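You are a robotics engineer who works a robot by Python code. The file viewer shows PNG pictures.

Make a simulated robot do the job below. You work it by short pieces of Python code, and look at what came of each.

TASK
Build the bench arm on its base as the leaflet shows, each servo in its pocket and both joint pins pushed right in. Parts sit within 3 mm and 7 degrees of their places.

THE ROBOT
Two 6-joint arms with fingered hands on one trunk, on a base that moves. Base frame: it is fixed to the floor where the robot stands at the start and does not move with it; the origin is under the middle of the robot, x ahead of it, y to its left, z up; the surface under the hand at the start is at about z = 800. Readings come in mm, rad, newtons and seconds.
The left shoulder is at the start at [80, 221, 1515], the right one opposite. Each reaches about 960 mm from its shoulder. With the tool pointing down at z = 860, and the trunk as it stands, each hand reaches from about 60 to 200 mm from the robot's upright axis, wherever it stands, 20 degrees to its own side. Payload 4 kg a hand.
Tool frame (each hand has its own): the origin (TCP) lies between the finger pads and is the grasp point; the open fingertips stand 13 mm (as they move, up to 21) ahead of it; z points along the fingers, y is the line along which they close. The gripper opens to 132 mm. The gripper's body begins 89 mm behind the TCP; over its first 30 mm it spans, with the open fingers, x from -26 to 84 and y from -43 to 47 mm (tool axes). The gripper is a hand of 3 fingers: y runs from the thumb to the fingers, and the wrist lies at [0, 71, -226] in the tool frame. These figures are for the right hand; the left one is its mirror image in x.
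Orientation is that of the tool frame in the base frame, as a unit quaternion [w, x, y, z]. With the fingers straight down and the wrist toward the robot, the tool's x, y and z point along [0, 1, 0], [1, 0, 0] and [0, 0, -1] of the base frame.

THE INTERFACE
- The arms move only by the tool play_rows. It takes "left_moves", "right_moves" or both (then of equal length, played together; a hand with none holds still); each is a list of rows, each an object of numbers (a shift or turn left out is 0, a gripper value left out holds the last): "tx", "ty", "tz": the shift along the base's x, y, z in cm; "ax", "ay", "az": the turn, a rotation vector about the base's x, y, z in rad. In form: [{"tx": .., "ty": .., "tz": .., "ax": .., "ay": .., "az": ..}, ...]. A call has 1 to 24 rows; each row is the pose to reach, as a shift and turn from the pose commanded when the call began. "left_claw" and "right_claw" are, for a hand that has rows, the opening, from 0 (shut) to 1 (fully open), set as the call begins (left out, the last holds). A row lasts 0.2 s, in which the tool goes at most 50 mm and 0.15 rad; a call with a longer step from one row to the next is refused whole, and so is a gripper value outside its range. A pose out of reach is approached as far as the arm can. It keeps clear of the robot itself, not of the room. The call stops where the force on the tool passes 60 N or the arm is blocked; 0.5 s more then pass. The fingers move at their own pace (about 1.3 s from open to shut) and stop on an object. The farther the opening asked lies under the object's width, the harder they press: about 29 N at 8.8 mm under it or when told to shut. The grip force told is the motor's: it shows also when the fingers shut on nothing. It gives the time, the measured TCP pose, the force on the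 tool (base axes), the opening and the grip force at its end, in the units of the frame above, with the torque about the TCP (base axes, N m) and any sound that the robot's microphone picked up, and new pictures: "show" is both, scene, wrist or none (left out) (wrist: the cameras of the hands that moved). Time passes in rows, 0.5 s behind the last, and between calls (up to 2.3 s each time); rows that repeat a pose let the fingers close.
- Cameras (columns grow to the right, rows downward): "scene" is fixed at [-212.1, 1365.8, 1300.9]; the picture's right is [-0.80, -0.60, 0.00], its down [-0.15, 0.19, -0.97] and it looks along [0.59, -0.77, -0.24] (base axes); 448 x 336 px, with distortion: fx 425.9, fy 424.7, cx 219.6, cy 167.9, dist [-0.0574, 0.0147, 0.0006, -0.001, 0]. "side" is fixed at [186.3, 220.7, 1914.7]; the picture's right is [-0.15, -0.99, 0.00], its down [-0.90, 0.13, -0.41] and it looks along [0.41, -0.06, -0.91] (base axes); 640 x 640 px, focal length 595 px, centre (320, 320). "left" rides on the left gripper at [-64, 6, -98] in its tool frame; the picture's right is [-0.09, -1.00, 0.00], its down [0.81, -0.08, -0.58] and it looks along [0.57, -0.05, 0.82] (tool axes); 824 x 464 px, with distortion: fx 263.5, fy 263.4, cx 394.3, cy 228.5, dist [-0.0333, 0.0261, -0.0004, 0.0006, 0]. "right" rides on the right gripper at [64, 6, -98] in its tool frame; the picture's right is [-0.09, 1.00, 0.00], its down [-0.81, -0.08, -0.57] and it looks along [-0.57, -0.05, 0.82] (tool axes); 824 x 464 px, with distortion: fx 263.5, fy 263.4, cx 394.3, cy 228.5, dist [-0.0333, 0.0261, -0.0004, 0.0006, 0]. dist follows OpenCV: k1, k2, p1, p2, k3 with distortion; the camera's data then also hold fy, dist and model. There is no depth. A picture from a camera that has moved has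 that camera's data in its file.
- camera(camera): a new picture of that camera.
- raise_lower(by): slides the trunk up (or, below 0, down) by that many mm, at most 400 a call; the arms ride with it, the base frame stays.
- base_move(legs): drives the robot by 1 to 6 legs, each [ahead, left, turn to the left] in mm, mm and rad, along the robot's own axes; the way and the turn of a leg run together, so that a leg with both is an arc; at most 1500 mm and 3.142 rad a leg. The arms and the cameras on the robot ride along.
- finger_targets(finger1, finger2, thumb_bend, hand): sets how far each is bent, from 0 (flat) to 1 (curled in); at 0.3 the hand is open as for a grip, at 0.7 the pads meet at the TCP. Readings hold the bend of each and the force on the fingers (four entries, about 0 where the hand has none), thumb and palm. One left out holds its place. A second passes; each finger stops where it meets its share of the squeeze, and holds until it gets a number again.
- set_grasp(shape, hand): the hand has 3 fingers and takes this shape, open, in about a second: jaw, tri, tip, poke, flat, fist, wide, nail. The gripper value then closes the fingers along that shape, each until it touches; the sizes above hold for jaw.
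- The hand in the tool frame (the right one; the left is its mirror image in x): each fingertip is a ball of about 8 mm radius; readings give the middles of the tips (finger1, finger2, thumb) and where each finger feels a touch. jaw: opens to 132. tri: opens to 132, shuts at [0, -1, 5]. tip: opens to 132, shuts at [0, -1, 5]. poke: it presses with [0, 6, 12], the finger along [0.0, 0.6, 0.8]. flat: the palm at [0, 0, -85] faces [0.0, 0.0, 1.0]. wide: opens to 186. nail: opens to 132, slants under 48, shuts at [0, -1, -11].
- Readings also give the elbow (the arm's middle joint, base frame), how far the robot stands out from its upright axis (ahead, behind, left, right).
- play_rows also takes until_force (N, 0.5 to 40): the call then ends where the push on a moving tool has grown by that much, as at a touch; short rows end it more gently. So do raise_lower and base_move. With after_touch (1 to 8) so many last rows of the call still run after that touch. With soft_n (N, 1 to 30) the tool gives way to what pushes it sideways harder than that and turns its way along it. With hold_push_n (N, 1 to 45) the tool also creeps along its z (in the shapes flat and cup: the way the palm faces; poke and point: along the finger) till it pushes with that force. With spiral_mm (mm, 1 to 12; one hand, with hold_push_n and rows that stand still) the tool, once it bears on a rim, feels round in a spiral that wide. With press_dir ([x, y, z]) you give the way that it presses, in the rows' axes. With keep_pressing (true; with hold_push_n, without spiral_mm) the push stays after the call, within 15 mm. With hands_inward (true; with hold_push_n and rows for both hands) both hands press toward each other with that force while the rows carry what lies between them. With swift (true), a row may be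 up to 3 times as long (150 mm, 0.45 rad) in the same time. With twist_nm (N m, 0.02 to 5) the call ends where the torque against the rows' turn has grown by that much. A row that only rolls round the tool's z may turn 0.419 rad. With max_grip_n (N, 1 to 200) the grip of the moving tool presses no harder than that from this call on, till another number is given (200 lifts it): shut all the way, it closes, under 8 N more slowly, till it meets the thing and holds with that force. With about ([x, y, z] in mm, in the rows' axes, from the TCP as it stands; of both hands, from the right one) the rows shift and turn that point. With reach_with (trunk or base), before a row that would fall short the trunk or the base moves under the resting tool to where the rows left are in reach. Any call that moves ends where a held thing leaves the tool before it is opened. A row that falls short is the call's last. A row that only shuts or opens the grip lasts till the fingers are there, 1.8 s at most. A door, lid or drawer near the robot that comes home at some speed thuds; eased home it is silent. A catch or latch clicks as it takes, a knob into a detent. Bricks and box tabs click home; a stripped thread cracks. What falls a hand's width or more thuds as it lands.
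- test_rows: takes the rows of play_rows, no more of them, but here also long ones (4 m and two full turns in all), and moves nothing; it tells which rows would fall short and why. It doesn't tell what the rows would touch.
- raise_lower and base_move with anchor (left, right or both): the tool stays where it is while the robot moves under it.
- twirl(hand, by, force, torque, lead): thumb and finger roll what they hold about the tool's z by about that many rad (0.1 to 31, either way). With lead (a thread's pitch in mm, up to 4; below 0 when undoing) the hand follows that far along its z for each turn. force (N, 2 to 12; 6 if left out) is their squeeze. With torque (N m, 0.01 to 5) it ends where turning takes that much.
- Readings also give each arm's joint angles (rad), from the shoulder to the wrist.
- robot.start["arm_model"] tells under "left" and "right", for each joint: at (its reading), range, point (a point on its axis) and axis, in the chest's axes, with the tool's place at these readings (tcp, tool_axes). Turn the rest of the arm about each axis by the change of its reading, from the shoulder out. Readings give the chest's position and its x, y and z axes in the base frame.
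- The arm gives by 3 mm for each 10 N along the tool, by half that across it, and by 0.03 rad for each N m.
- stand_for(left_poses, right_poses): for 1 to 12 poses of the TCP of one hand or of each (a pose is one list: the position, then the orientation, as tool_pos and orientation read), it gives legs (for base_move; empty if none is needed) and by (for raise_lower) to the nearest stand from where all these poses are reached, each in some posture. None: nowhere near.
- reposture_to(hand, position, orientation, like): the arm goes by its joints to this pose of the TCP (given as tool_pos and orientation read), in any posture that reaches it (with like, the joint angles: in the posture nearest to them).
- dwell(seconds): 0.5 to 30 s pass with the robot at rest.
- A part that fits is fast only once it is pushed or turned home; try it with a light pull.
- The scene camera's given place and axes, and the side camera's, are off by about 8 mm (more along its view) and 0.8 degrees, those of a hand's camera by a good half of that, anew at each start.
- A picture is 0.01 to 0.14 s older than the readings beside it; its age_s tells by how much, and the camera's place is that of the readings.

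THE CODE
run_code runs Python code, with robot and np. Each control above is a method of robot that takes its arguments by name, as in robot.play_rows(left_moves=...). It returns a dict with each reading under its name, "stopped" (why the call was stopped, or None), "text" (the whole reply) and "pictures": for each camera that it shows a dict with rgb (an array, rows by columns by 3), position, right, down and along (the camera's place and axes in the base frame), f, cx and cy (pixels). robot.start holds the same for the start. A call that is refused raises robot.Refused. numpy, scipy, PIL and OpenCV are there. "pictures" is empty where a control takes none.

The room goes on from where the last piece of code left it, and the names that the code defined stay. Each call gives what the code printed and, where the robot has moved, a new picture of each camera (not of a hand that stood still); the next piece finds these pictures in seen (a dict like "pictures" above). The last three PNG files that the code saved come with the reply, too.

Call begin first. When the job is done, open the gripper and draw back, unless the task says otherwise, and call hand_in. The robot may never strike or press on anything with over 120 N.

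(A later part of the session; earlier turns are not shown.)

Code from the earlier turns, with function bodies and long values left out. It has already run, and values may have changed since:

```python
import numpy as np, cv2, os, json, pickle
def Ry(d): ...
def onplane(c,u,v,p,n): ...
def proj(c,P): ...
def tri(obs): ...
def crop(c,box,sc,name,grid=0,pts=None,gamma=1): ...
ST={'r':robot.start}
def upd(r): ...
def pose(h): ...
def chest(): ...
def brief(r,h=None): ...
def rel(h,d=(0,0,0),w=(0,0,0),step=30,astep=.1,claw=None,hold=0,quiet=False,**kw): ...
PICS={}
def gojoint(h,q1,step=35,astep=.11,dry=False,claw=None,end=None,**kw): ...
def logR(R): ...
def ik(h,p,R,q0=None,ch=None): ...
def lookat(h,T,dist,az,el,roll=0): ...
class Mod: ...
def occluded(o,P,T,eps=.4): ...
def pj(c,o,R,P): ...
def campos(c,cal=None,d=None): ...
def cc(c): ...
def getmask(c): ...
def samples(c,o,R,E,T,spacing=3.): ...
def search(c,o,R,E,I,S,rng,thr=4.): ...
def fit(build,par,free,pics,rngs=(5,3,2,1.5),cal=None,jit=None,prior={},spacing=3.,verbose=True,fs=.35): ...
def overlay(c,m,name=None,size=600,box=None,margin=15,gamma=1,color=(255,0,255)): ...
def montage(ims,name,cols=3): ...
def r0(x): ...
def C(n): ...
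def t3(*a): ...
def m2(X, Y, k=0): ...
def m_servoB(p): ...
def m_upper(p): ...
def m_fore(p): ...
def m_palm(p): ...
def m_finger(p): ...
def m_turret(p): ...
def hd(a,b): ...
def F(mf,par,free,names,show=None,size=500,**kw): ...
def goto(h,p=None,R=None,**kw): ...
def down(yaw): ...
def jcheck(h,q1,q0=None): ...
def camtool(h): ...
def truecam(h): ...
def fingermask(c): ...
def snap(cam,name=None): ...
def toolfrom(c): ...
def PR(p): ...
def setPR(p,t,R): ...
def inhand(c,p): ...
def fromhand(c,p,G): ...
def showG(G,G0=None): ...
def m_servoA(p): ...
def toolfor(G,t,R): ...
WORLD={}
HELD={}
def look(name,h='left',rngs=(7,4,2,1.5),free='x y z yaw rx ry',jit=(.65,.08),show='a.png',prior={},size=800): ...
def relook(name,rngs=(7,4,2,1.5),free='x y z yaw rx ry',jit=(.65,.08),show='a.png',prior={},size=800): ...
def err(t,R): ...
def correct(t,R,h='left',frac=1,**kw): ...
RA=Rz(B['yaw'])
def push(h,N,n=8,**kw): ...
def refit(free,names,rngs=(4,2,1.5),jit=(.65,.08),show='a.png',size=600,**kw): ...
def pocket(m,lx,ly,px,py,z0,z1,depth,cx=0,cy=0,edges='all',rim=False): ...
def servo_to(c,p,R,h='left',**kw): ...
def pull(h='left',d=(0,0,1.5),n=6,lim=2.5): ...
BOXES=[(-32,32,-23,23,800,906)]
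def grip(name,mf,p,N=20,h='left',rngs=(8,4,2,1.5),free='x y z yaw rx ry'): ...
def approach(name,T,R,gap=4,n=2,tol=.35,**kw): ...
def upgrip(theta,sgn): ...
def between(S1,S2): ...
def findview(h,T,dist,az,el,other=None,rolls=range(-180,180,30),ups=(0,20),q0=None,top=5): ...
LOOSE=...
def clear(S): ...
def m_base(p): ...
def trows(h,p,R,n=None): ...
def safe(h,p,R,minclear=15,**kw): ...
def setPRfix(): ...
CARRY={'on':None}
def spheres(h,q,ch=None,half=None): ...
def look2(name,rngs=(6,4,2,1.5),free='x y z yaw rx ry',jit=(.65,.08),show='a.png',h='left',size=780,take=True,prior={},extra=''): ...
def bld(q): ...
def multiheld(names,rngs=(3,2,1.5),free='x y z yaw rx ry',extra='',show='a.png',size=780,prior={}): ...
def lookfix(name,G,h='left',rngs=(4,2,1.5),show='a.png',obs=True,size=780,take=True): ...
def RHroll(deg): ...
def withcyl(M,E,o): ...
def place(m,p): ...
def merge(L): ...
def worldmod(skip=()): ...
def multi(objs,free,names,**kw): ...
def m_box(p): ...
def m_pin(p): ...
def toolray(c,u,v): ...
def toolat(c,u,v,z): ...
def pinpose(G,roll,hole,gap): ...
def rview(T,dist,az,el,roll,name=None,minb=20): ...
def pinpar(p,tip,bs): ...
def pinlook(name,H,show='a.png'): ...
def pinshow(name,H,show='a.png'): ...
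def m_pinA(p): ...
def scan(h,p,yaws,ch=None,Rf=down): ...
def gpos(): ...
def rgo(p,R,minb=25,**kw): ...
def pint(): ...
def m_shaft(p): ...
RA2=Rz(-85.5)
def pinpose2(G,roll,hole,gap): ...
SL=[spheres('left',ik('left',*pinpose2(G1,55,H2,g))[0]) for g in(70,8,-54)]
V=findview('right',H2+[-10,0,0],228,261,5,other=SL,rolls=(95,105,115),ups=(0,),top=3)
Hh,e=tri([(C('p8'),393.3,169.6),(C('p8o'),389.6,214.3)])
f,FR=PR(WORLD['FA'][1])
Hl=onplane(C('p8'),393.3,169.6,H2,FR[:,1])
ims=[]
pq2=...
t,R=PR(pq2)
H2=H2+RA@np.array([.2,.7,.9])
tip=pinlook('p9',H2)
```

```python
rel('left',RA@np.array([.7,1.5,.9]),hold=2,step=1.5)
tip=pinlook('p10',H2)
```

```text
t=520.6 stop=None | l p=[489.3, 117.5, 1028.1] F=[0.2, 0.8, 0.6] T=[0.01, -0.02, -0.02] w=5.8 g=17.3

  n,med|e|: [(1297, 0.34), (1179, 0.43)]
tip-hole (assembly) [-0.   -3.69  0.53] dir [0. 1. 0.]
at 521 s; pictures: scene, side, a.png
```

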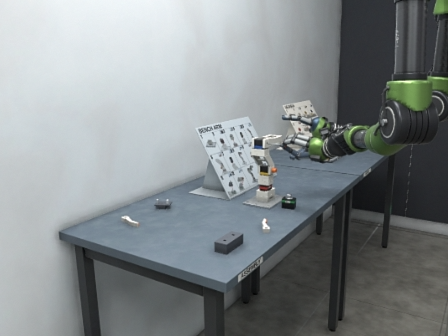

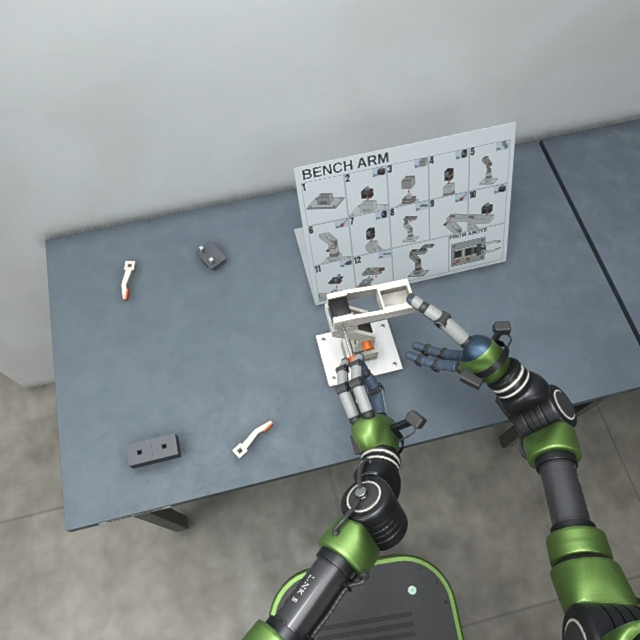

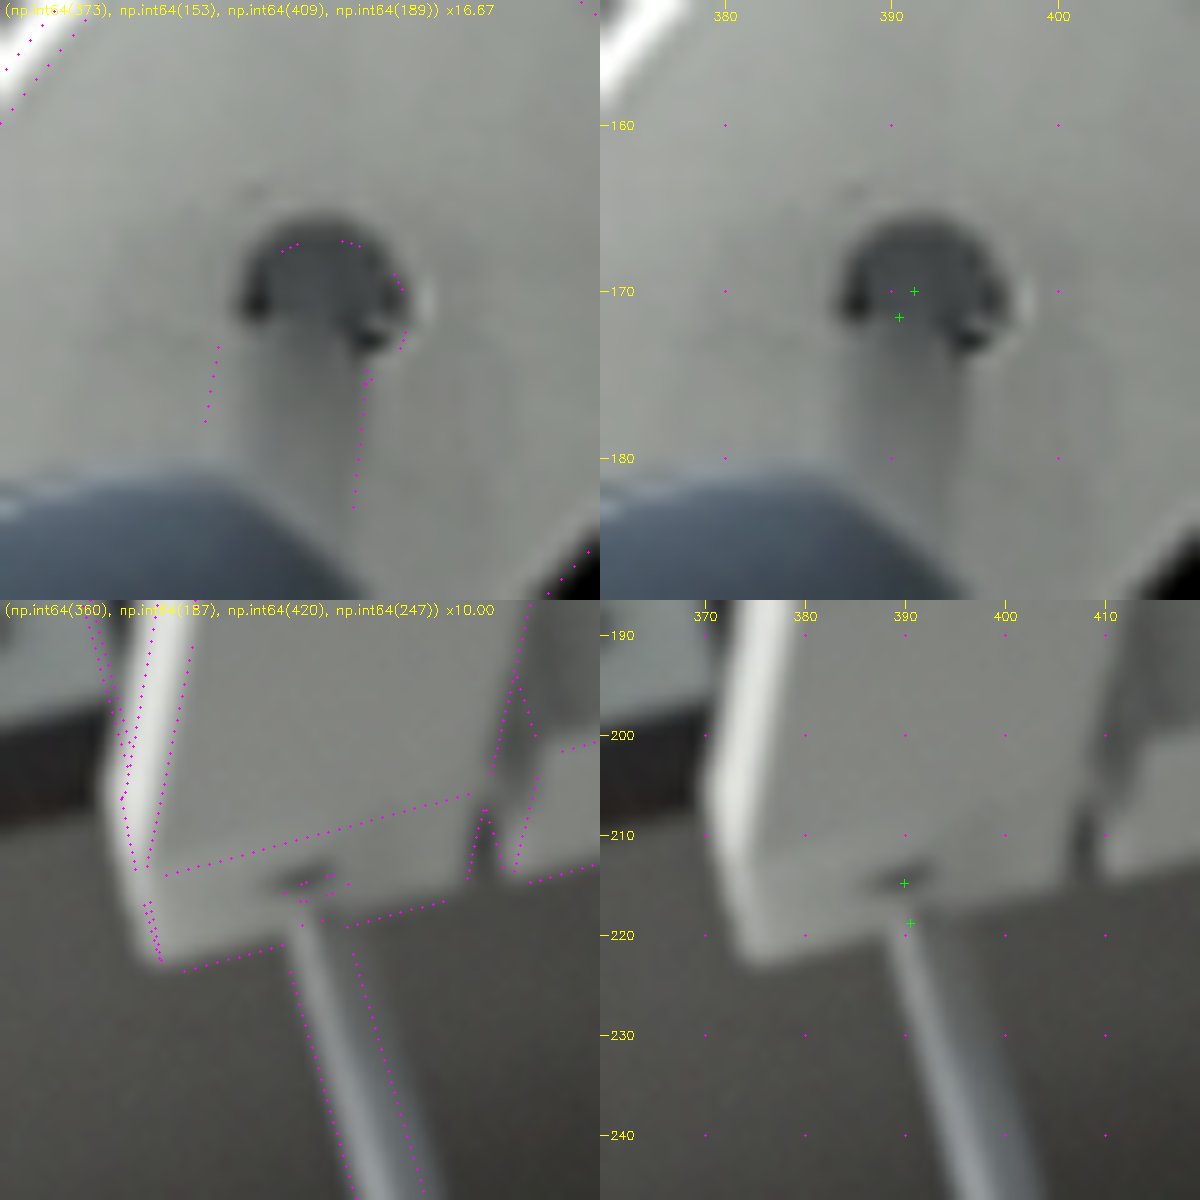

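```python
r=rel('left',RA2@np.array([0,14,-.1]),step=.7,until_force=3)
tip=pinshow('p11',H2)
```

```text
t=525.3 stop=None | l p=[502.0, 118.0, 1026.8] F=[-0.2, -0.2, -0.2] T=[-0.02, 0.02, -0.02] w=5.8 g=17.8

  n,med|e|: [(1273, 0.35), (1223, 0.43)]
tip-hole (assembly) [-0.05 10.39 -0.48] dir [0.01 1.   0.  ]
at 525 s; pictures: scene, left, side, a.png
```

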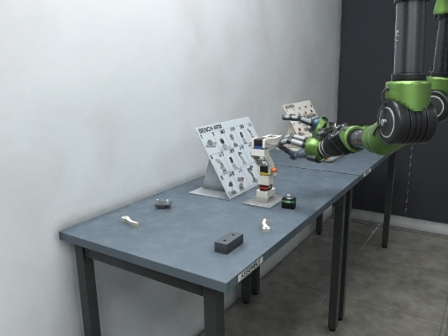

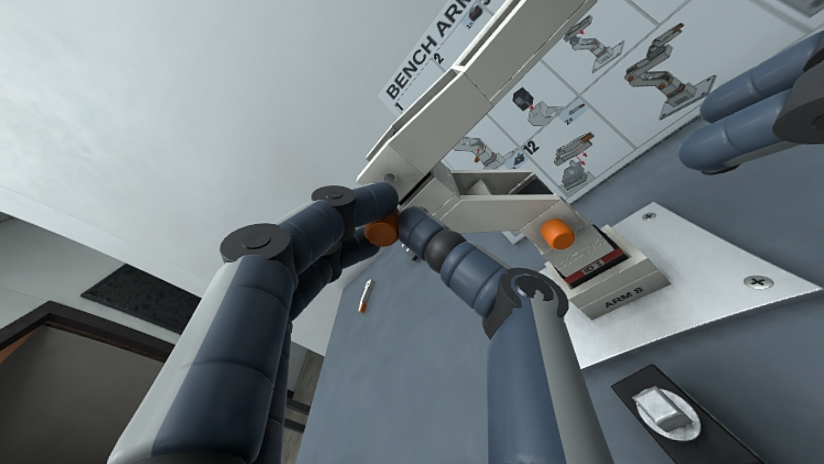

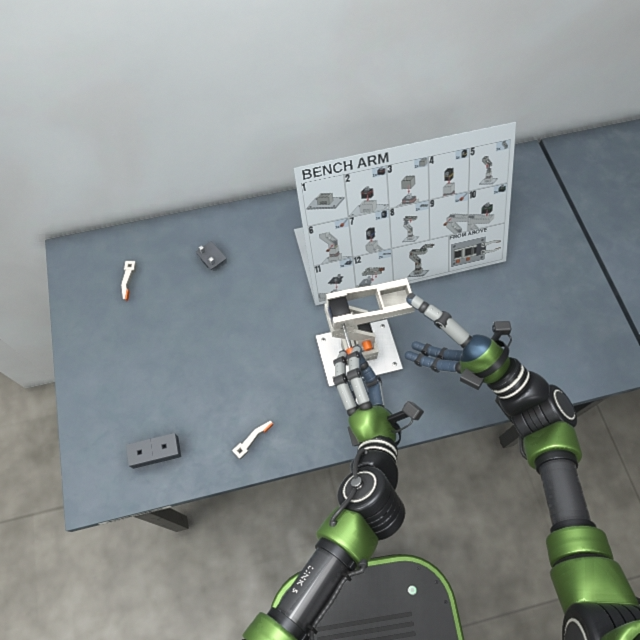

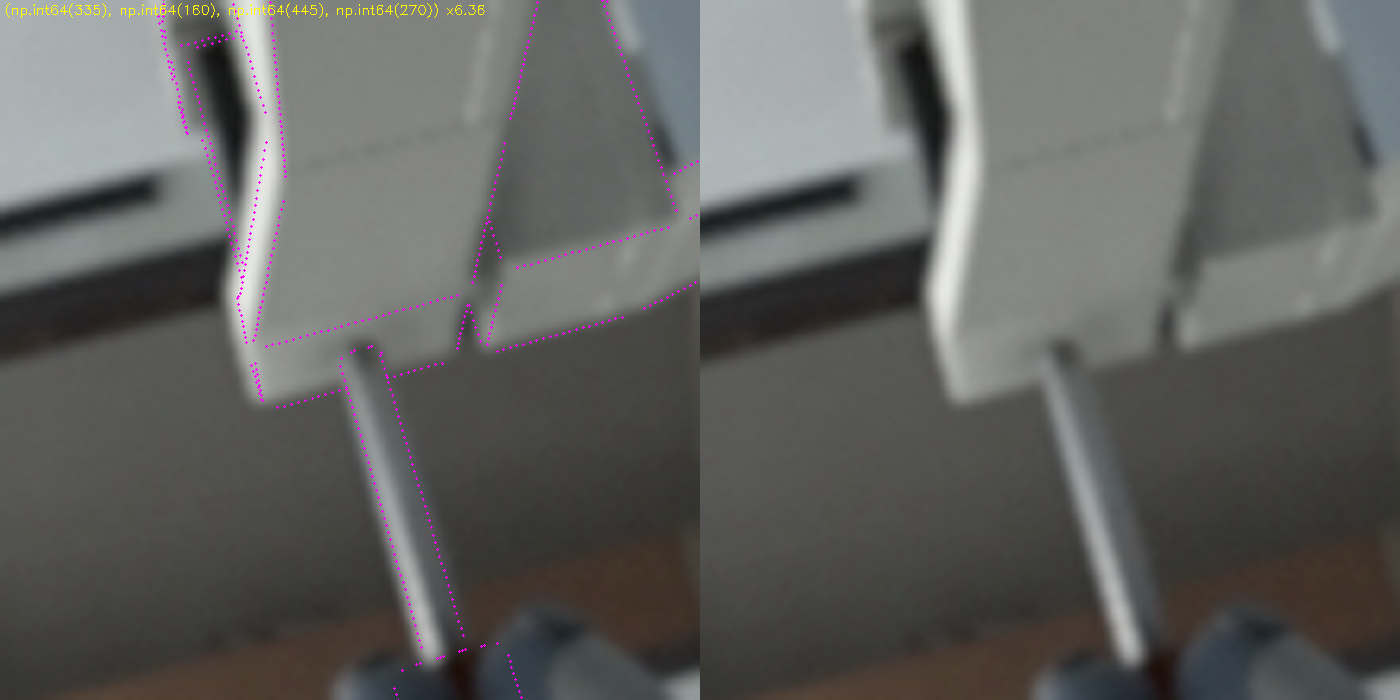

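```python
r=rel('left',RA2@np.array([0,22,.2]),step=1.1,until_force=4)
if not r['stopped']: r=rel('left',RA2@np.array([0,16,0]),step=1.0,until_force=4)
tip=pinshow('p12',H2)
```

```text
t=530.1 stop=None | l p=[524.4, 120.8, 1028.0] F=[0.7, -0.1, -0.3] T=[-0.02, 0.04, -0.01] w=5.8 g=18.1
t=533.7 stop=None | l p=[540.8, 121.5, 1027.4] F=[-0.4, -1.8, 0.6] T=[0.0, 0.0, -0.01] w=5.8 g=18.4

  n,med|e|: [(1137, 0.33), (1195, 0.44)]
tip-hole (assembly) [ 0.23 48.64 -0.36] dir [0.01 1.   0.  ]
at 534 s; pictures: scene, left, side, a.png
```

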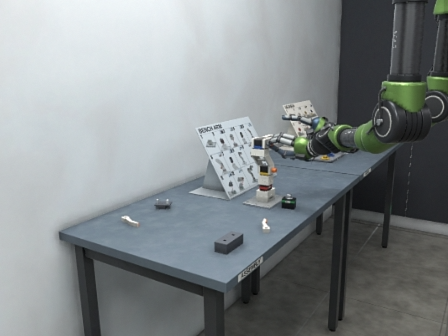

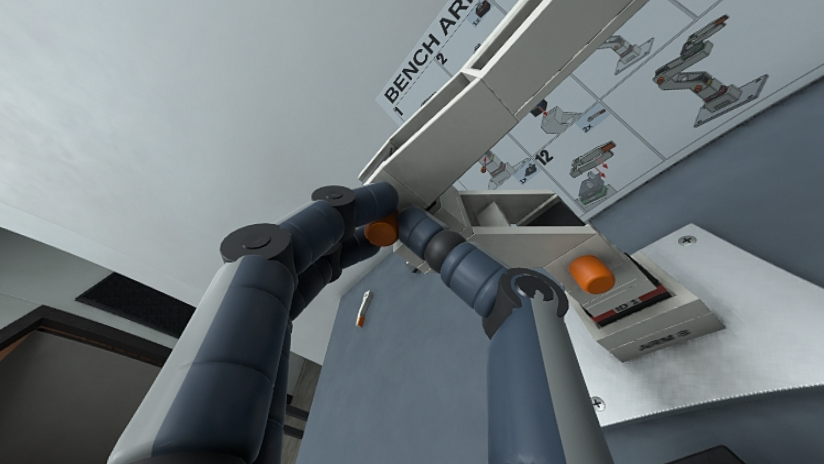

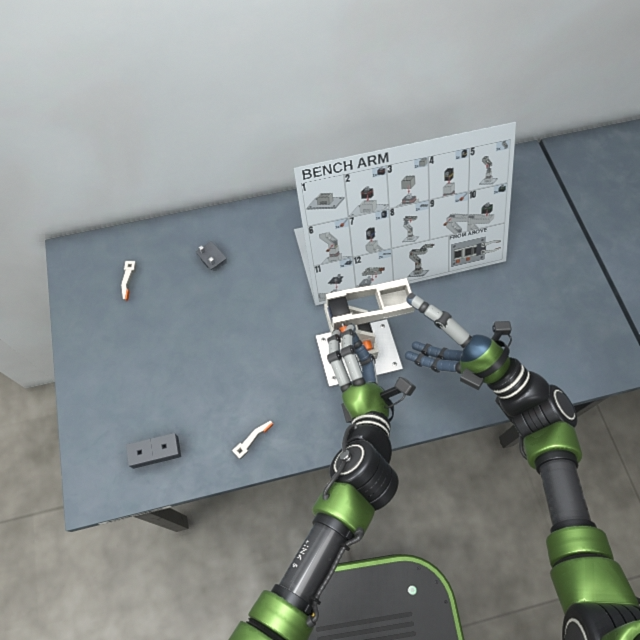

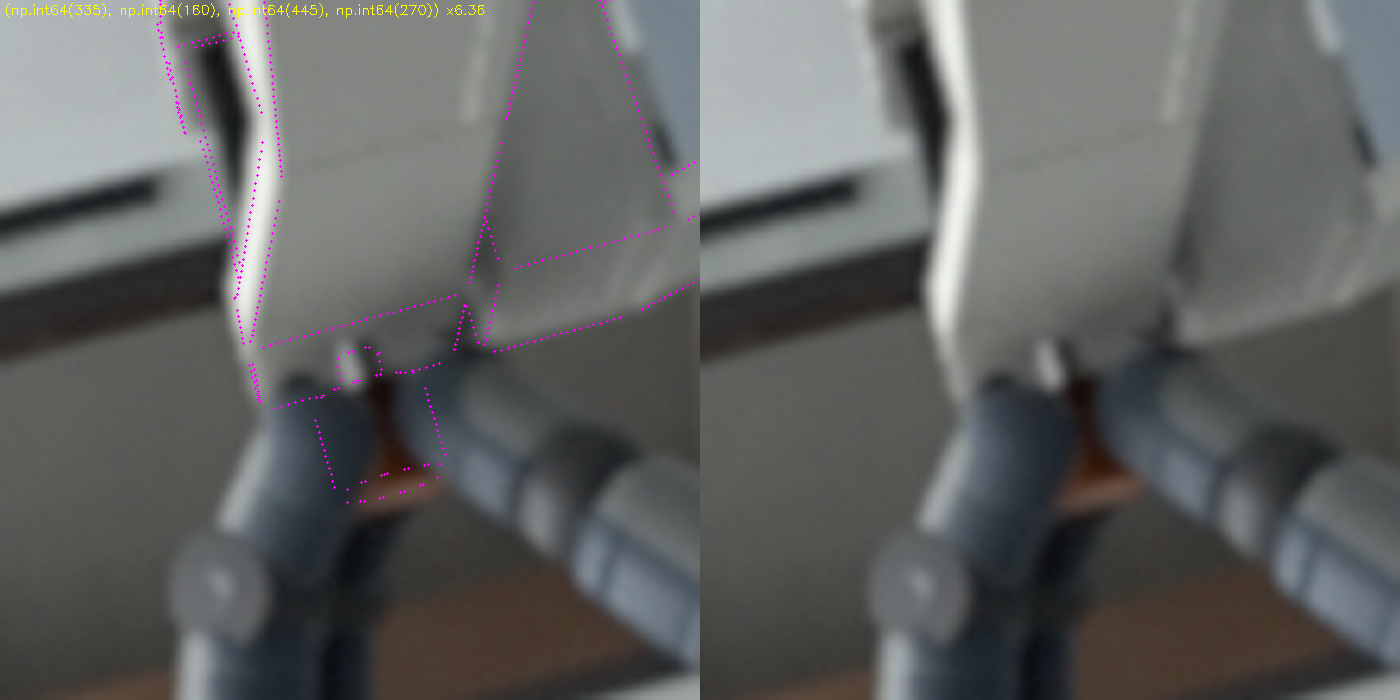

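```python
r=rel('left',claw=.14,hold=3);print(r['left_fingertips'],r['left_finger forces'])
CARRY['on']=None
r=rel('left',RA2@np.array([0,-30,0]),step=4,hold=1)
r=rel('left',claw=0,hold=4,max_grip_n=8);print(r['left_fingertips'])
WORLD['PA2']=(m_pin,dict(HELD['p']))
snap('left','p13');snap('right','p13o')
refit({'PA2':'x y z'},['p13','p13o'],rngs=(6,4,2,1.5),size=700)
t,R=PR(WORLD['PA2'][1]);print('under head - cheek',RA.T@(t-H2))
c=PICS['p13'];tp,tR=toolfrom(c);top=t+R[:,2]*14.6
x=tR.T@(top-tp);print('head top in tool',x)
```

```text
t=535.4 stop=None | l p=[540.8, 121.9, 1027.6] F=[-0.4, -0.1, -0.6] T=[0.02, 0.01, 0.0] w=19.0 g=0.1
[[-11.7, 17.2, 5.1], [12.2, 18.3, 5.0], [-0.3, -18.0, 4.0]] [0.0, 0.0, 0.1, 0.0, 0.0, 0.1]
t=537.4 stop=None | l p=[510.4, 118.9, 1027.6] F=[0.5, -0.2, -0.3] T=[-0.02, -0.02, -0.02] w=18.6 g=0.0
t=539.1 stop=None | l p=[510.4, 119.1, 1027.5] F=[-0.3, 0.8, -0.9] T=[0.02, 0.01, -0.01] w=0.0 g=8.2
[[-12.0, 3.8, 3.7], [12.7, 3.9, 5.3], [-0.4, -2.9, 3.6]]
PA2.x=551.75(0.43) PA2.y=124.22(0.36) PA2.z=1031.10(0.26)
  n,med|e|: [(1285, 0.35), (1271, 0.43)]
under head - cheek [-0.41 -6.15 -0.7 ]
head top in tool [ 0.63  1.27 25.22]
at 539 s; pictures: scene, left, side, a.png
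```

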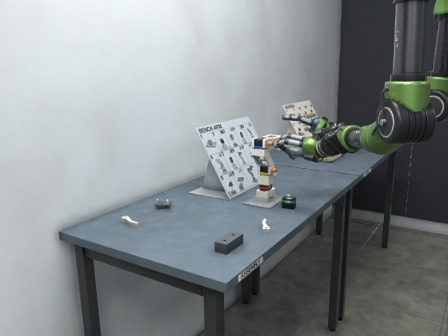

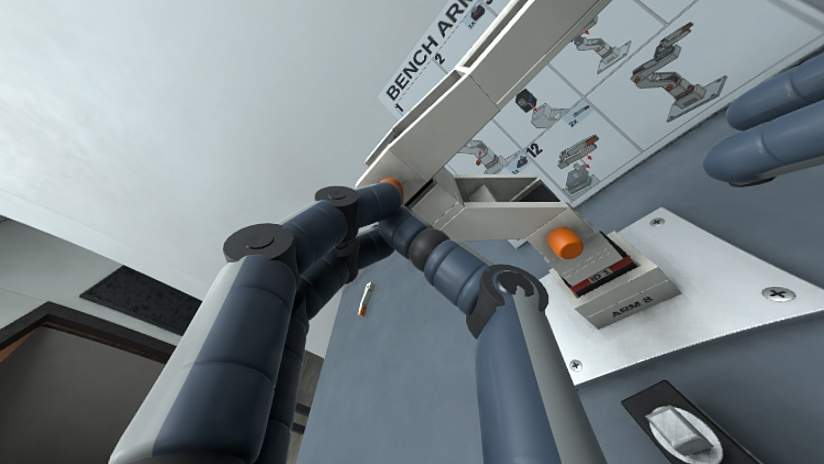

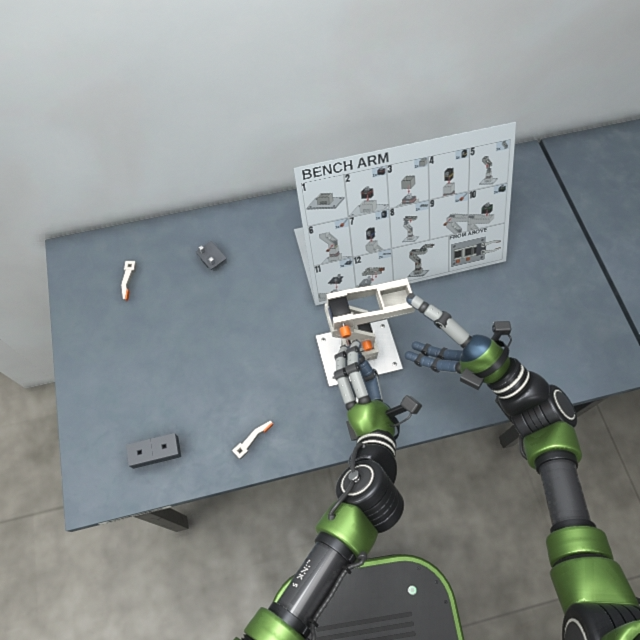

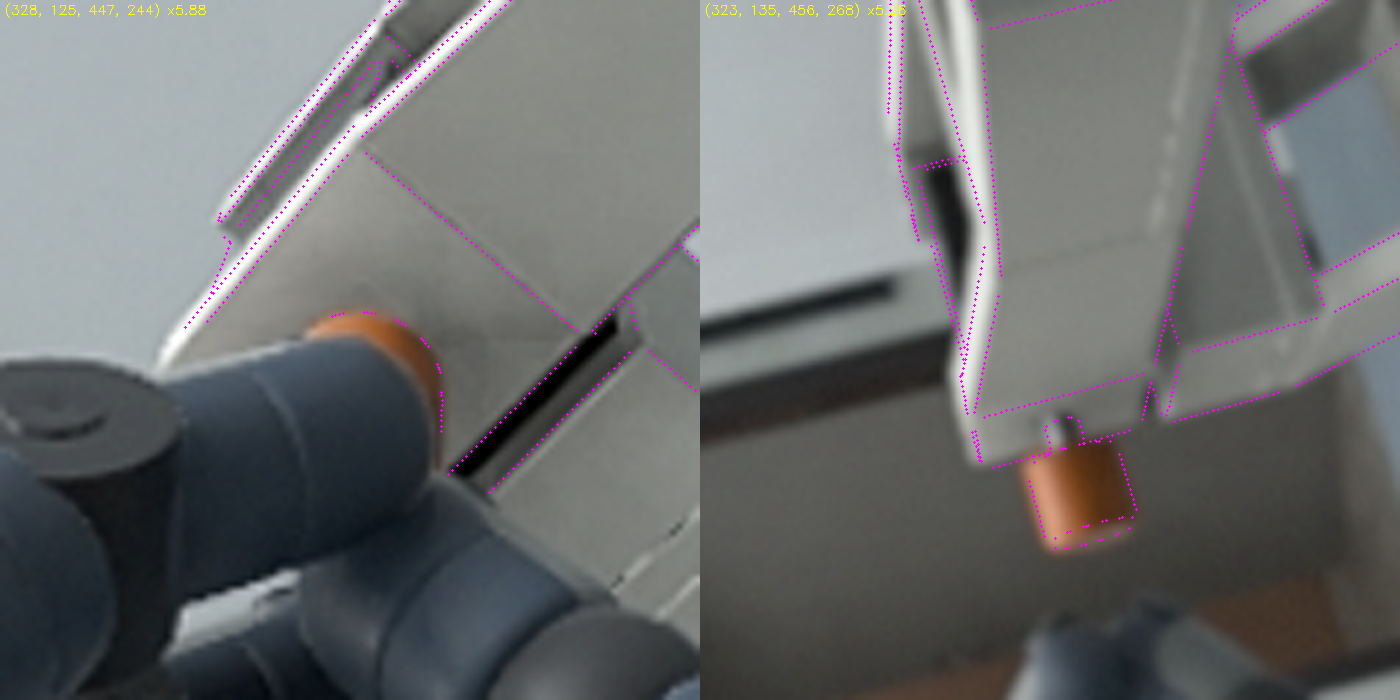

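```python
d=tR@np.array([x[0]-0,x[1]+1.5,x[2]-16])
rel('left',d,step=4,hold=1)
r=rel('left',RA2@np.array([0,15,0]),step=.65,until_force=5);print(r.get('heard'),r['left_fingertips'],r['left_finger forces'])
if not r['stopped']: r=rel('left',RA2@np.array([0,4,0]),step=.5,until_force=4)
r=push('left',6,n=6)
r=rel('left',RA2@np.array([0,-45,0]),step=5,hold=1)
snap('left','p14');snap('right','p14o')
pa=WORLD['PA2'][1];t,R=PR(pa);t=t+RA2@np.array([0,6,0]);pa.update(x=t[0],y=t[1],z=t[2])
refit({'PA2':'x y z','FA':'x y z yaw rx ry'},['p14','p14o'],rngs=(5,3,2,1.5),size=700)
t,R=PR(WORLD['PA2'][1]);f,FR=PR(WORLD['FA'][1]);print('under head in forearm',FR.T@(t-f))
```

```text
t=540.2 stop=None | l p=[519.6, 121.1, 1029.5] F=[-0.9, -0.3, -0.9] T=[0.02, -0.03, 0.0] w=0.0 g=7.9
t=545.7 stop=None | l p=[533.2, 122.7, 1029.6] F=[-2.5, -0.5, 0.2] T=[0.01, -0.04, -0.02] w=0.0 g=8.0
None [[-12.3, 3.6, 5.1], [12.7, 3.9, 5.3], [-0.4, -2.9, 3.6]] [0.0, 0.0, 0.0, 0.0, 0.1, 0.0]
t=548.1 stop=stopped in row 8 (left hand): the force on the tool changed by as much as was asked; the commanded pose now lies on the row's line, as far along as the tool got | l p=[533.8, 122.2, 1028.2] F=[-3.2, -0.8, 1.0] T=[0.01, -0.03, -0.01] w=0.0 g=8.4
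t=549.9 stop=None | l p=[535.0, 123.0, 1030.3] F=[-5.4, -0.9, 1.3] T=[0.03, -0.01, 0.05] w=0.0 g=7.9
[]
t=552.6 stop=None | l p=[490.6, 120.6, 1031.1] F=[0.4, -0.2, -0.8] T=[0.0, -0.05, -0.01] w=0.0 g=7.9
PA2.x=557.63(0.43) PA2.y=124.18(0.74) PA2.z=1031.83(0.29) FA.x=581.64(0.38) FA.y=127.20(0.28) FA.z=1031.62(0.13) FA.yaw=-83.21(0.35) FA.rx=-1.65(0.11) FA.ry=-0.83(0.09)
  n,med|e|: [(1360, 0.33), (1236, 0.38)]
under head in forearm [  0.16 -24.19  -0.49]
at 553 s; pictures: scene, left, side, a.png
```

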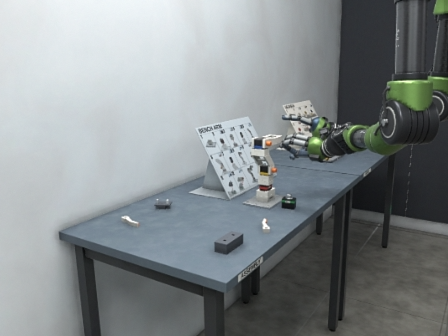

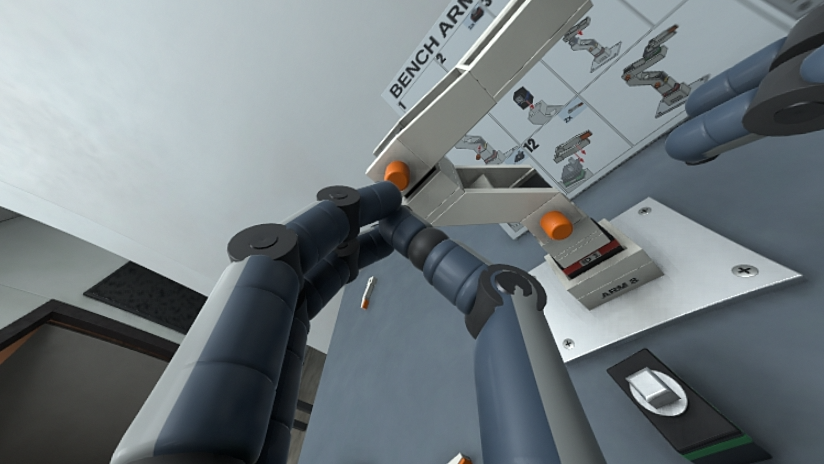

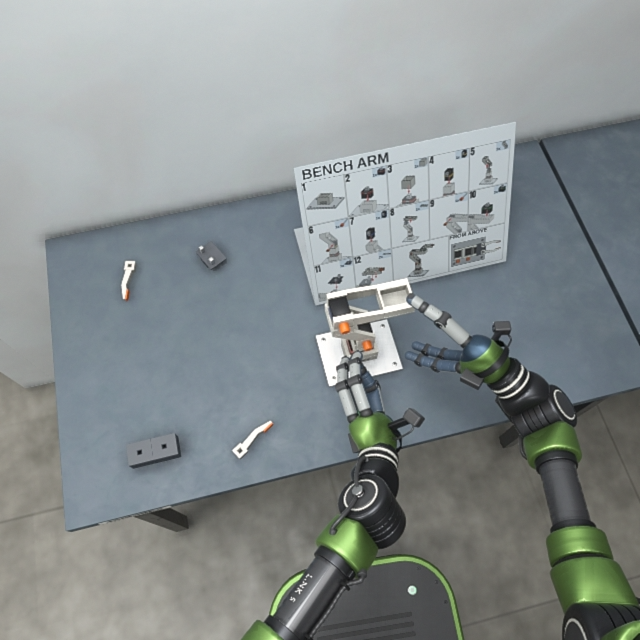

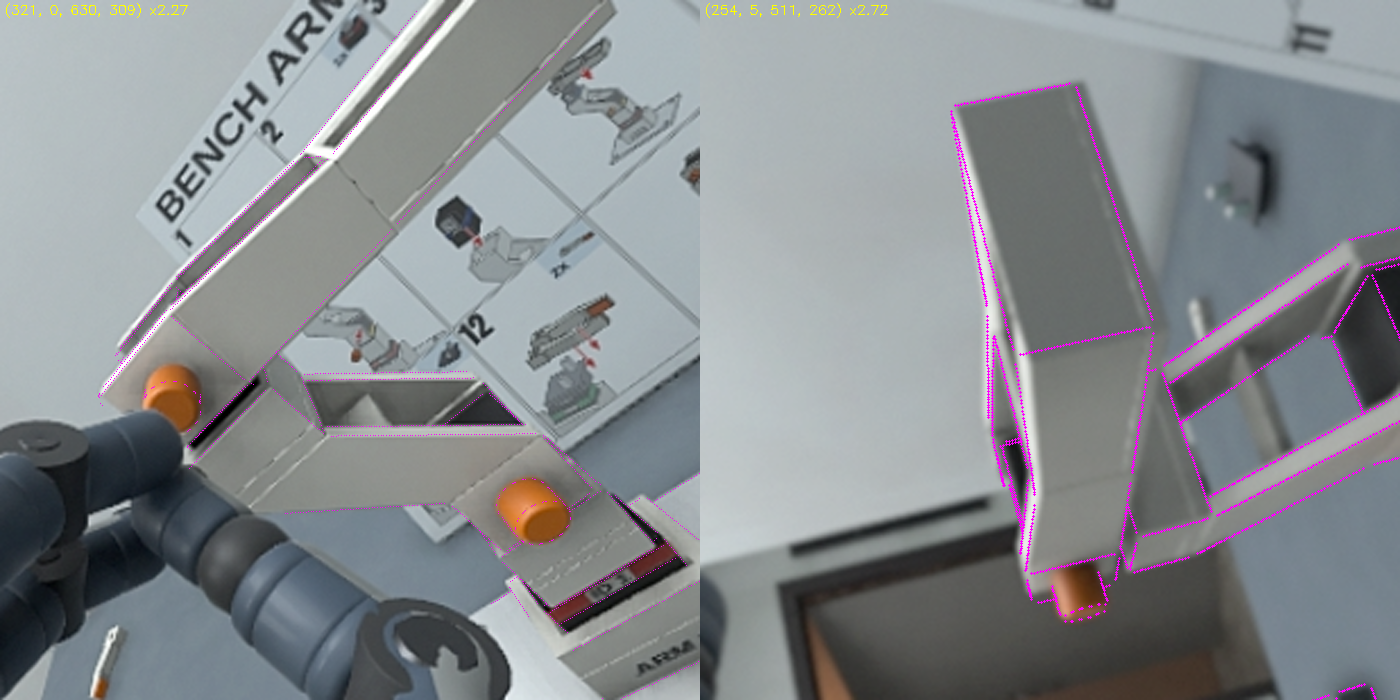

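```python
a=PICS['p13o']['rgb'].astype(int);b=PICS['p14o']['rgb'].astype(int)
box=(330,20,560,260)
D=np.clip(128+3*(b-a),0,255).astype(np.uint8)
montage([crop(PICS['p13o'],box,2.4,None),crop(PICS['p14o'],box,2.4,None),crop(D,box,2.4,None)],'a.png')
montage([crop(PICS['p14o'],(360,190,430,260),10,None,gamma=.8),crop(PICS['p14'],(360,140,430,210),10,None,gamma=.8)],'b.png')
```

```text
at 553 s; pictures: a.png, b.png
```

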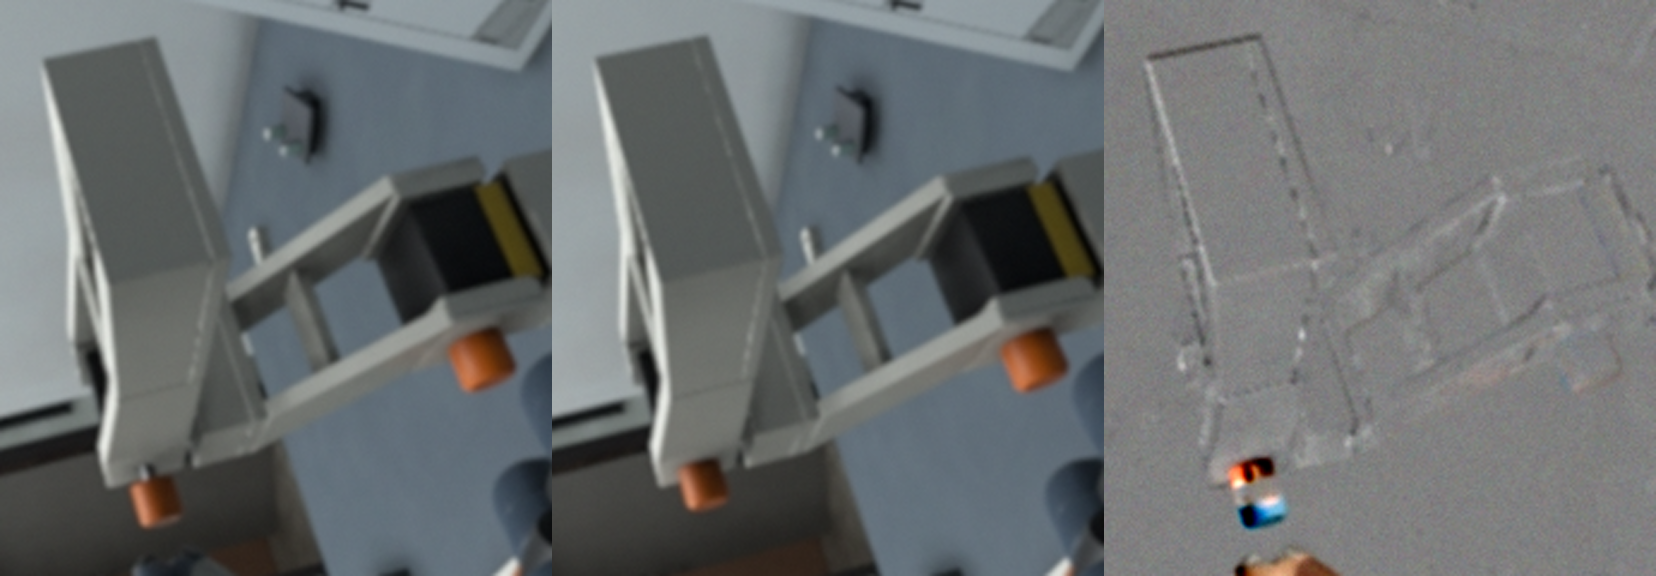

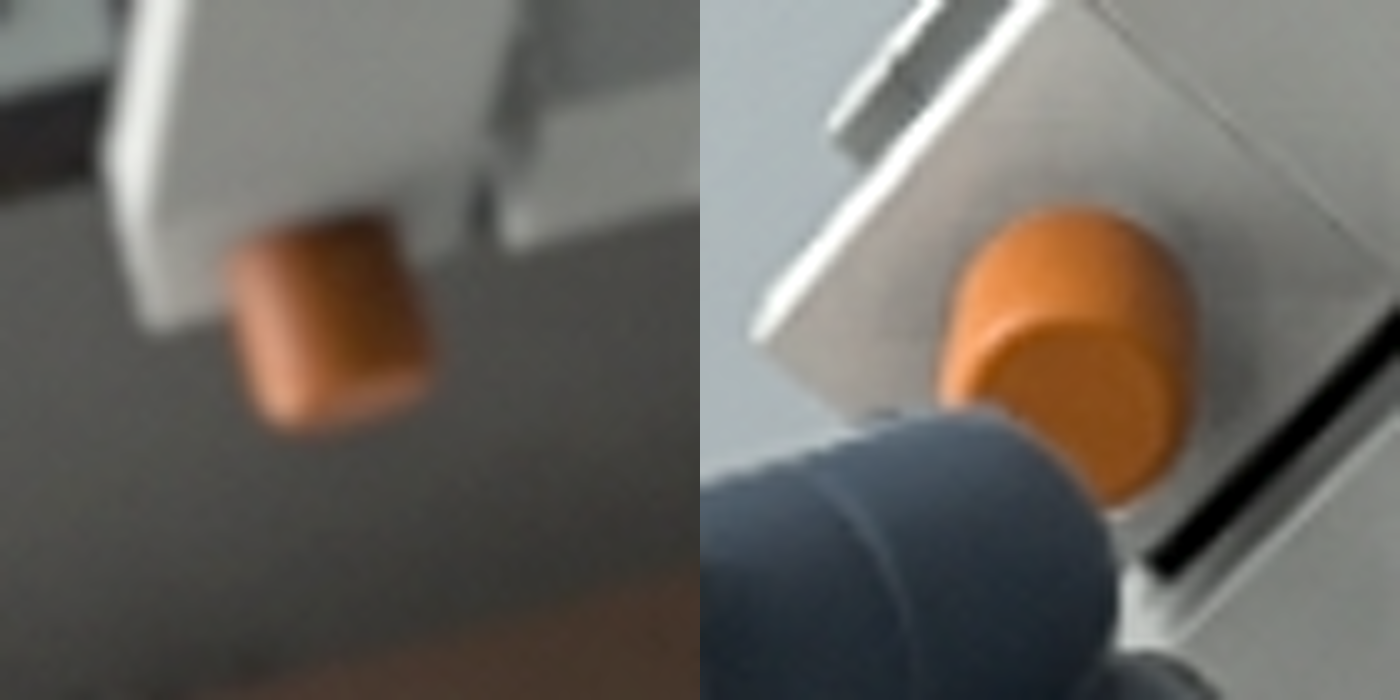

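```python
WORLD['FA'][1].update(x=584.1,y=126.6,z=1031.6,yaw=-85.5,rx=.2,ry=-.45)
BOXES.append((-54,-36,-42,-26,1023,1040))
GR=WORLD['GR'][1];print(GR['x'],GR['y'],GR['yaw'])
cp,cR=chest();print(cp)
f,FR=PR(WORLD['FA'][1]);pg=f+FR@np.array([95.45,0,8.4]);print('pocket',pg)
gl=LOOSE.pop('GR')
def tryg(h,p,R,ch,half=32):
    best=None
    for j6 in(-2.3,0,2.3):
        for j4 in(0,.8,-.8):
            q,e,mg=ik(h,np.array(p,float),R,[0,.5,0,1.2,j4,-1.2,j6],ch)
            if best is None or (e-mg)<best[1]-best[2]: best=(q,e,mg)
    S=spheres(h,best[0],ch,half);cl=clear(S[3:])
    return '%s e=%.1f m=%.2f cl=%d %s'%(best[0],best[1],best[2],cl[0],cl[1])
for dy,dz in((0,0),(-120,0),(0,-60)):
  for t in(0,8,14):
    ch=(cp+[0,dy,dz],cR)
    R=down(GR['yaw']+270)@Ry(t)
    print(dy,dz,t,R[:,2],'pick',tryg('left',[GR['x'],GR['y'],835],R,ch),'|',tryg('left',[GR['x'],GR['y'],900],R,ch))
    print('      place',tryg('left',pg+[0,0,45],down(184.5)@Ry(t),ch))
LOOSE['GR']=gl
```

```text
482.23014284283374 95.30005217059507 13.729821608432326
[ -17.4  128.8 1544.7]
pocket [ 591.55   31.51 1040.75]
0 0 0 [ 0.  0. -1.] pick [-0.52  1.09  0.    0.38 -0.82 -1.9   3.  ] e=629.7 m=0.00 cl=159 tower | [-0.62  0.51  0.    0.83 -0.45 -1.89 -0.72] e=0.0 m=0.12 cl=16 tower
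      place [-0.6   0.54  0.    1.35 -0.43 -1.33 -2.47] e=0.0 m=0.53 cl=70 tower
0 0 8 [ 0.14  0.03 -0.99] pick [-0.67  0.59  0.    0.47 -0.49 -1.6  -0.48] e=0.0 m=0.27 cl=30 tower | [-0.67  0.44  0.    0.95 -0.52 -1.88 -0.64] e=0.0 m=0.13 cl=31 tower
      place [-0.55  0.48  0.    1.43 -0.32 -1.27 -2.46] e=0.0 m=0.55 cl=68 tower
0 0 14 [ 0.24  0.06 -0.97] pick [-0.7   0.52  0.    0.59 -0.55 -1.62 -0.41] e=0.0 m=0.39 cl=41 tower | [-0.7   0.39  0.    1.01 -0.58 -1.86 -0.57] e=0.0 m=0.15 cl=43 tower
      place [-0.52  0.44  0.    1.48 -0.23 -1.22 -2.45] e=0.0 m=0.56 cl=66 tower
-120 0 0 [ 0.  0. -1.] pick [-0.42  0.37  0.    0.86 -0.53 -1.69 -0.84] e=0.0 m=0.32 cl=7 tower | [-0.42  0.3   0.    1.17 -0.56 -1.89 -0.97] e=0.0 m=0.11 cl=16 tower
      place [-0.4   0.38  0.    1.6  -0.31 -1.35 -2.68] e=0.0 m=0.32 cl=70 tower
-120 0 8 [ 0.14  0.03 -0.99] pick [-0.46  0.29  0.    0.98 -0.59 -1.67 -0.75] e=0.0 m=0.34 cl=30 tower | [-0.46  0.22  0.    1.27 -0.62 -1.85 -0.88] e=0.0 m=0.16 cl=31 tower
      place [-0.34  0.34  0.    1.65 -0.18 -1.3  -2.67] e=0.0 m=0.33 cl=68 tower
-120 0 14 [ 0.24  0.06 -0.97] pick [-0.49  0.24  0.    1.04 -0.64 -1.64 -0.66] e=0.0 m=0.37 cl=41 tower | [-0.49  0.17  0.    1.32 -0.66 -1.81 -0.8 ] e=0.0 m=0.19 cl=43 tower
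      place [-0.3   0.31  0.    1.68 -0.07 -1.26 -2.67] e=0.0 m=0.33 cl=66 tower
0 -60 0 [ 0.  0. -1.] pick [-0.62  0.52  0.    0.81 -0.45 -1.87 -0.71] e=0.0 m=0.14 cl=7 tower | [-0.62  0.46  0.    1.1  -0.49 -2.01 -0.83] e=21.1 m=0.00 cl=11 tower
      place [-0.6   0.58  0.    1.45 -0.42 -1.47 -2.53] e=0.0 m=0.47 cl=70 tower
0 -60 8 [ 0.14  0.03 -0.99] pick [-0.67  0.44  0.    0.93 -0.52 -1.86 -0.63] e=0.0 m=0.15 cl=30 tower | [-0.67  0.4   0.    1.19 -0.56 -2.01 -0.75] e=12.6 m=0.00 cl=28 tower
      place [-0.55  0.53  0.    1.53 -0.3  -1.42 -2.5 ] e=0.0 m=0.50 cl=68 tower
0 -60 14 [ 0.24  0.06 -0.97] pick [-0.7   0.4   0.    0.99 -0.57 -1.85 -0.56] e=0.0 m=0.16 cl=41 tower | [-0.7   0.36  0.    1.24 -0.62 -2.01 -0.69] e=4.6 m=0.00 cl=41 tower
      place [-0.52  0.49  0.    1.58 -0.22 -1.37 -2.48] e=0.0 m=0.52 cl=66 tower
at 553 s; pictures: none, as the robot has not moved
```

```python
p,R=pose('right');rgo(p+[-40,-130,20],R)
p,R=pose('left');safe('left',p+[-40,90,20],R,step=20)
pt=np.array([480,420,1040.]);Rt=down(255)@Ry(8)
q1,e,mg=ik('left',pt,Rt,[.2,.3,0,1.5,-.7,-1.5,-1.8]);print(q1,e,mg)
qm,e,mg=ik('left',np.array([500,400,1100.]),down(140),[0,.3,0,1.5,.5,-1.4,2.2]);print(qm,e,mg)
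jcheck('left',qm);jcheck('left',q1,qm)
jcheck('left',q1)
```

```text
gap to left 84
t=556.8 stop=None | r p=[489.8, -115.8, 1056.5] F=[0.8, -0.2, 0.4] T=[0.0, -0.01, 0.01] w=131.8 g=0.1
t=558.6 stop=None | l p=[450.9, 210.9, 1050.1] F=[1.6, -0.1, -0.4] T=[-0.03, -0.01, 0.0] w=0.0 g=8.1
[ 0.04  0.01  0.    1.95 -0.62 -1.59 -1.95] 0.0038871875862752344 0.4192235923976597
[ 0.26  0.13  0.    1.99  0.55 -1.65  2.38] 0.024969251499931372 0.35374624660985754
jpath min [ 447.86  208.81 1015.45] max [ 508.77  400.   1100.02] clear 101 tower
jpath min [ 479.99  394.64 1040.  ] max [ 607.68  478.58 1132.02] clear 195 PIN
jpath min [ 447.86  208.81 1031.5 ] max [ 558.8   419.99 1083.51] clear 78 tower
at 559 s; pictures: scene, right, left, side
```

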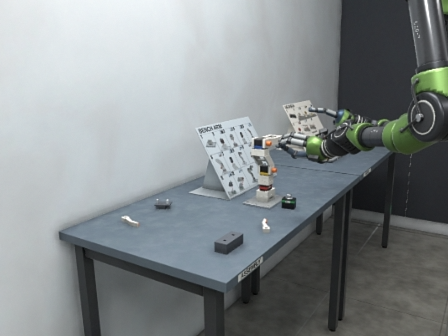

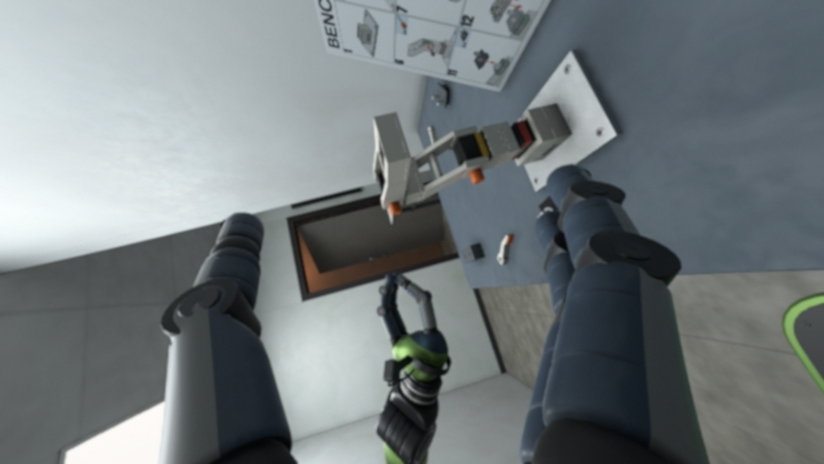

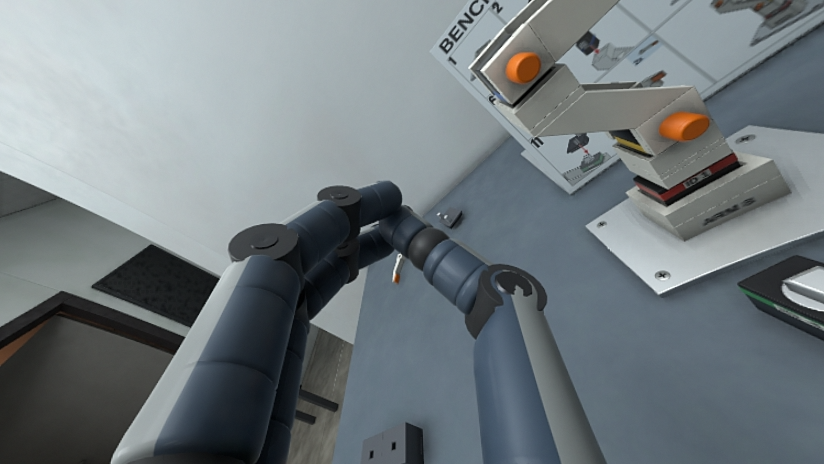

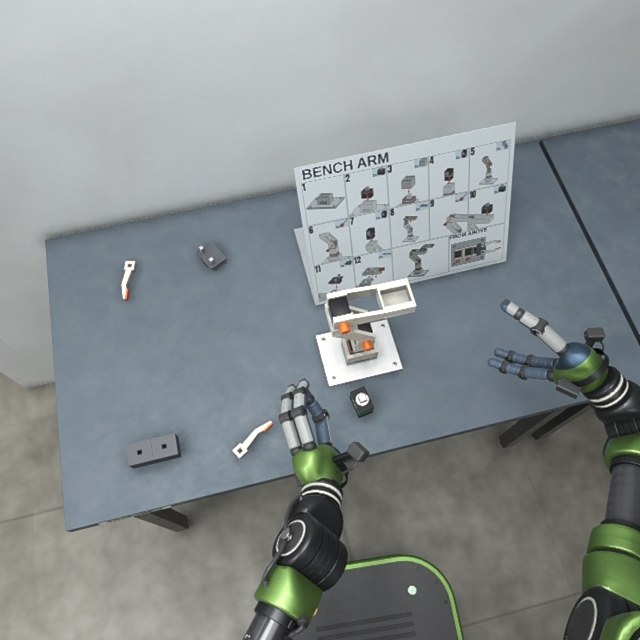

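```python
gojoint('left',qm,end=(np.array([500,400,1100.]),down(140)),claw=.42)
gojoint('left',q1,end=(pt,Rt))
r=upd(robot.base_move(legs=[[0,-120,0]]));brief(r);print(r['robot x, y, heading'])
RG=down(GR['yaw']+270)@Ry(8)
safe('left',np.array([455,170,930.]),down(GR['yaw']+258)@Ry(8),step=20)
LOOSE.pop('GR')
safe('left',np.array([GR['x']-5,GR['y'],890.]),RG,step=15,hold=2)
print(ST['r']['left_joint angles'])
c=snap('left','g0');refit({'GR':'x y yaw'},['g0'],rngs=(8,4,2,1.5),size=800)
```

```text
t=565.4 stop=None | l p=[501.0, 399.2, 1099.5] F=[0.2, -0.1, -0.5] T=[0.01, 0.02, 0.0] w=54.9 g=0.1
t=574.2 stop=None | l p=[479.6, 417.3, 1039.3] F=[-0.5, 1.4, 0.8] T=[0.0, 0.01, -0.01] w=54.9 g=0.1
t=576.0 stop=None | l p=[478.4, 293.6, 1039.7] F=[0.5, 0.3, -0.8] T=[0.01, -0.01, -0.04] w=55.0 g=0.1 | r p=[488.3, -239.0, 1057.5] F=[0.5, -0.8, -0.5] T=[-0.01, -0.01, 0.03] w=131.8 g=0.1
[-22.4, 8.4, -0.012]
t=578.3 stop=None | l p=[455.9, 172.0, 930.6] F=[-0.9, -0.8, 0.4] T=[0.06, 0.02, -0.01] w=55.0 g=0.1
t=580.1 stop=None | l p=[478.2, 95.9, 889.4] F=[-1.0, 0.1, 0.2] T=[0.0, 0.01, 0.0] w=55.0 g=0.1
[-0.469, 0.209, 0.0, 1.262, -0.614, -1.845, -0.85]
GR.x=482.18(0.11) GR.y=95.37(0.09) GR.yaw=13.42(0.27)
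  n,med|e|: [(817, 0.25)]
at 580 s; pictures: scene, right, left, side, a.png
```

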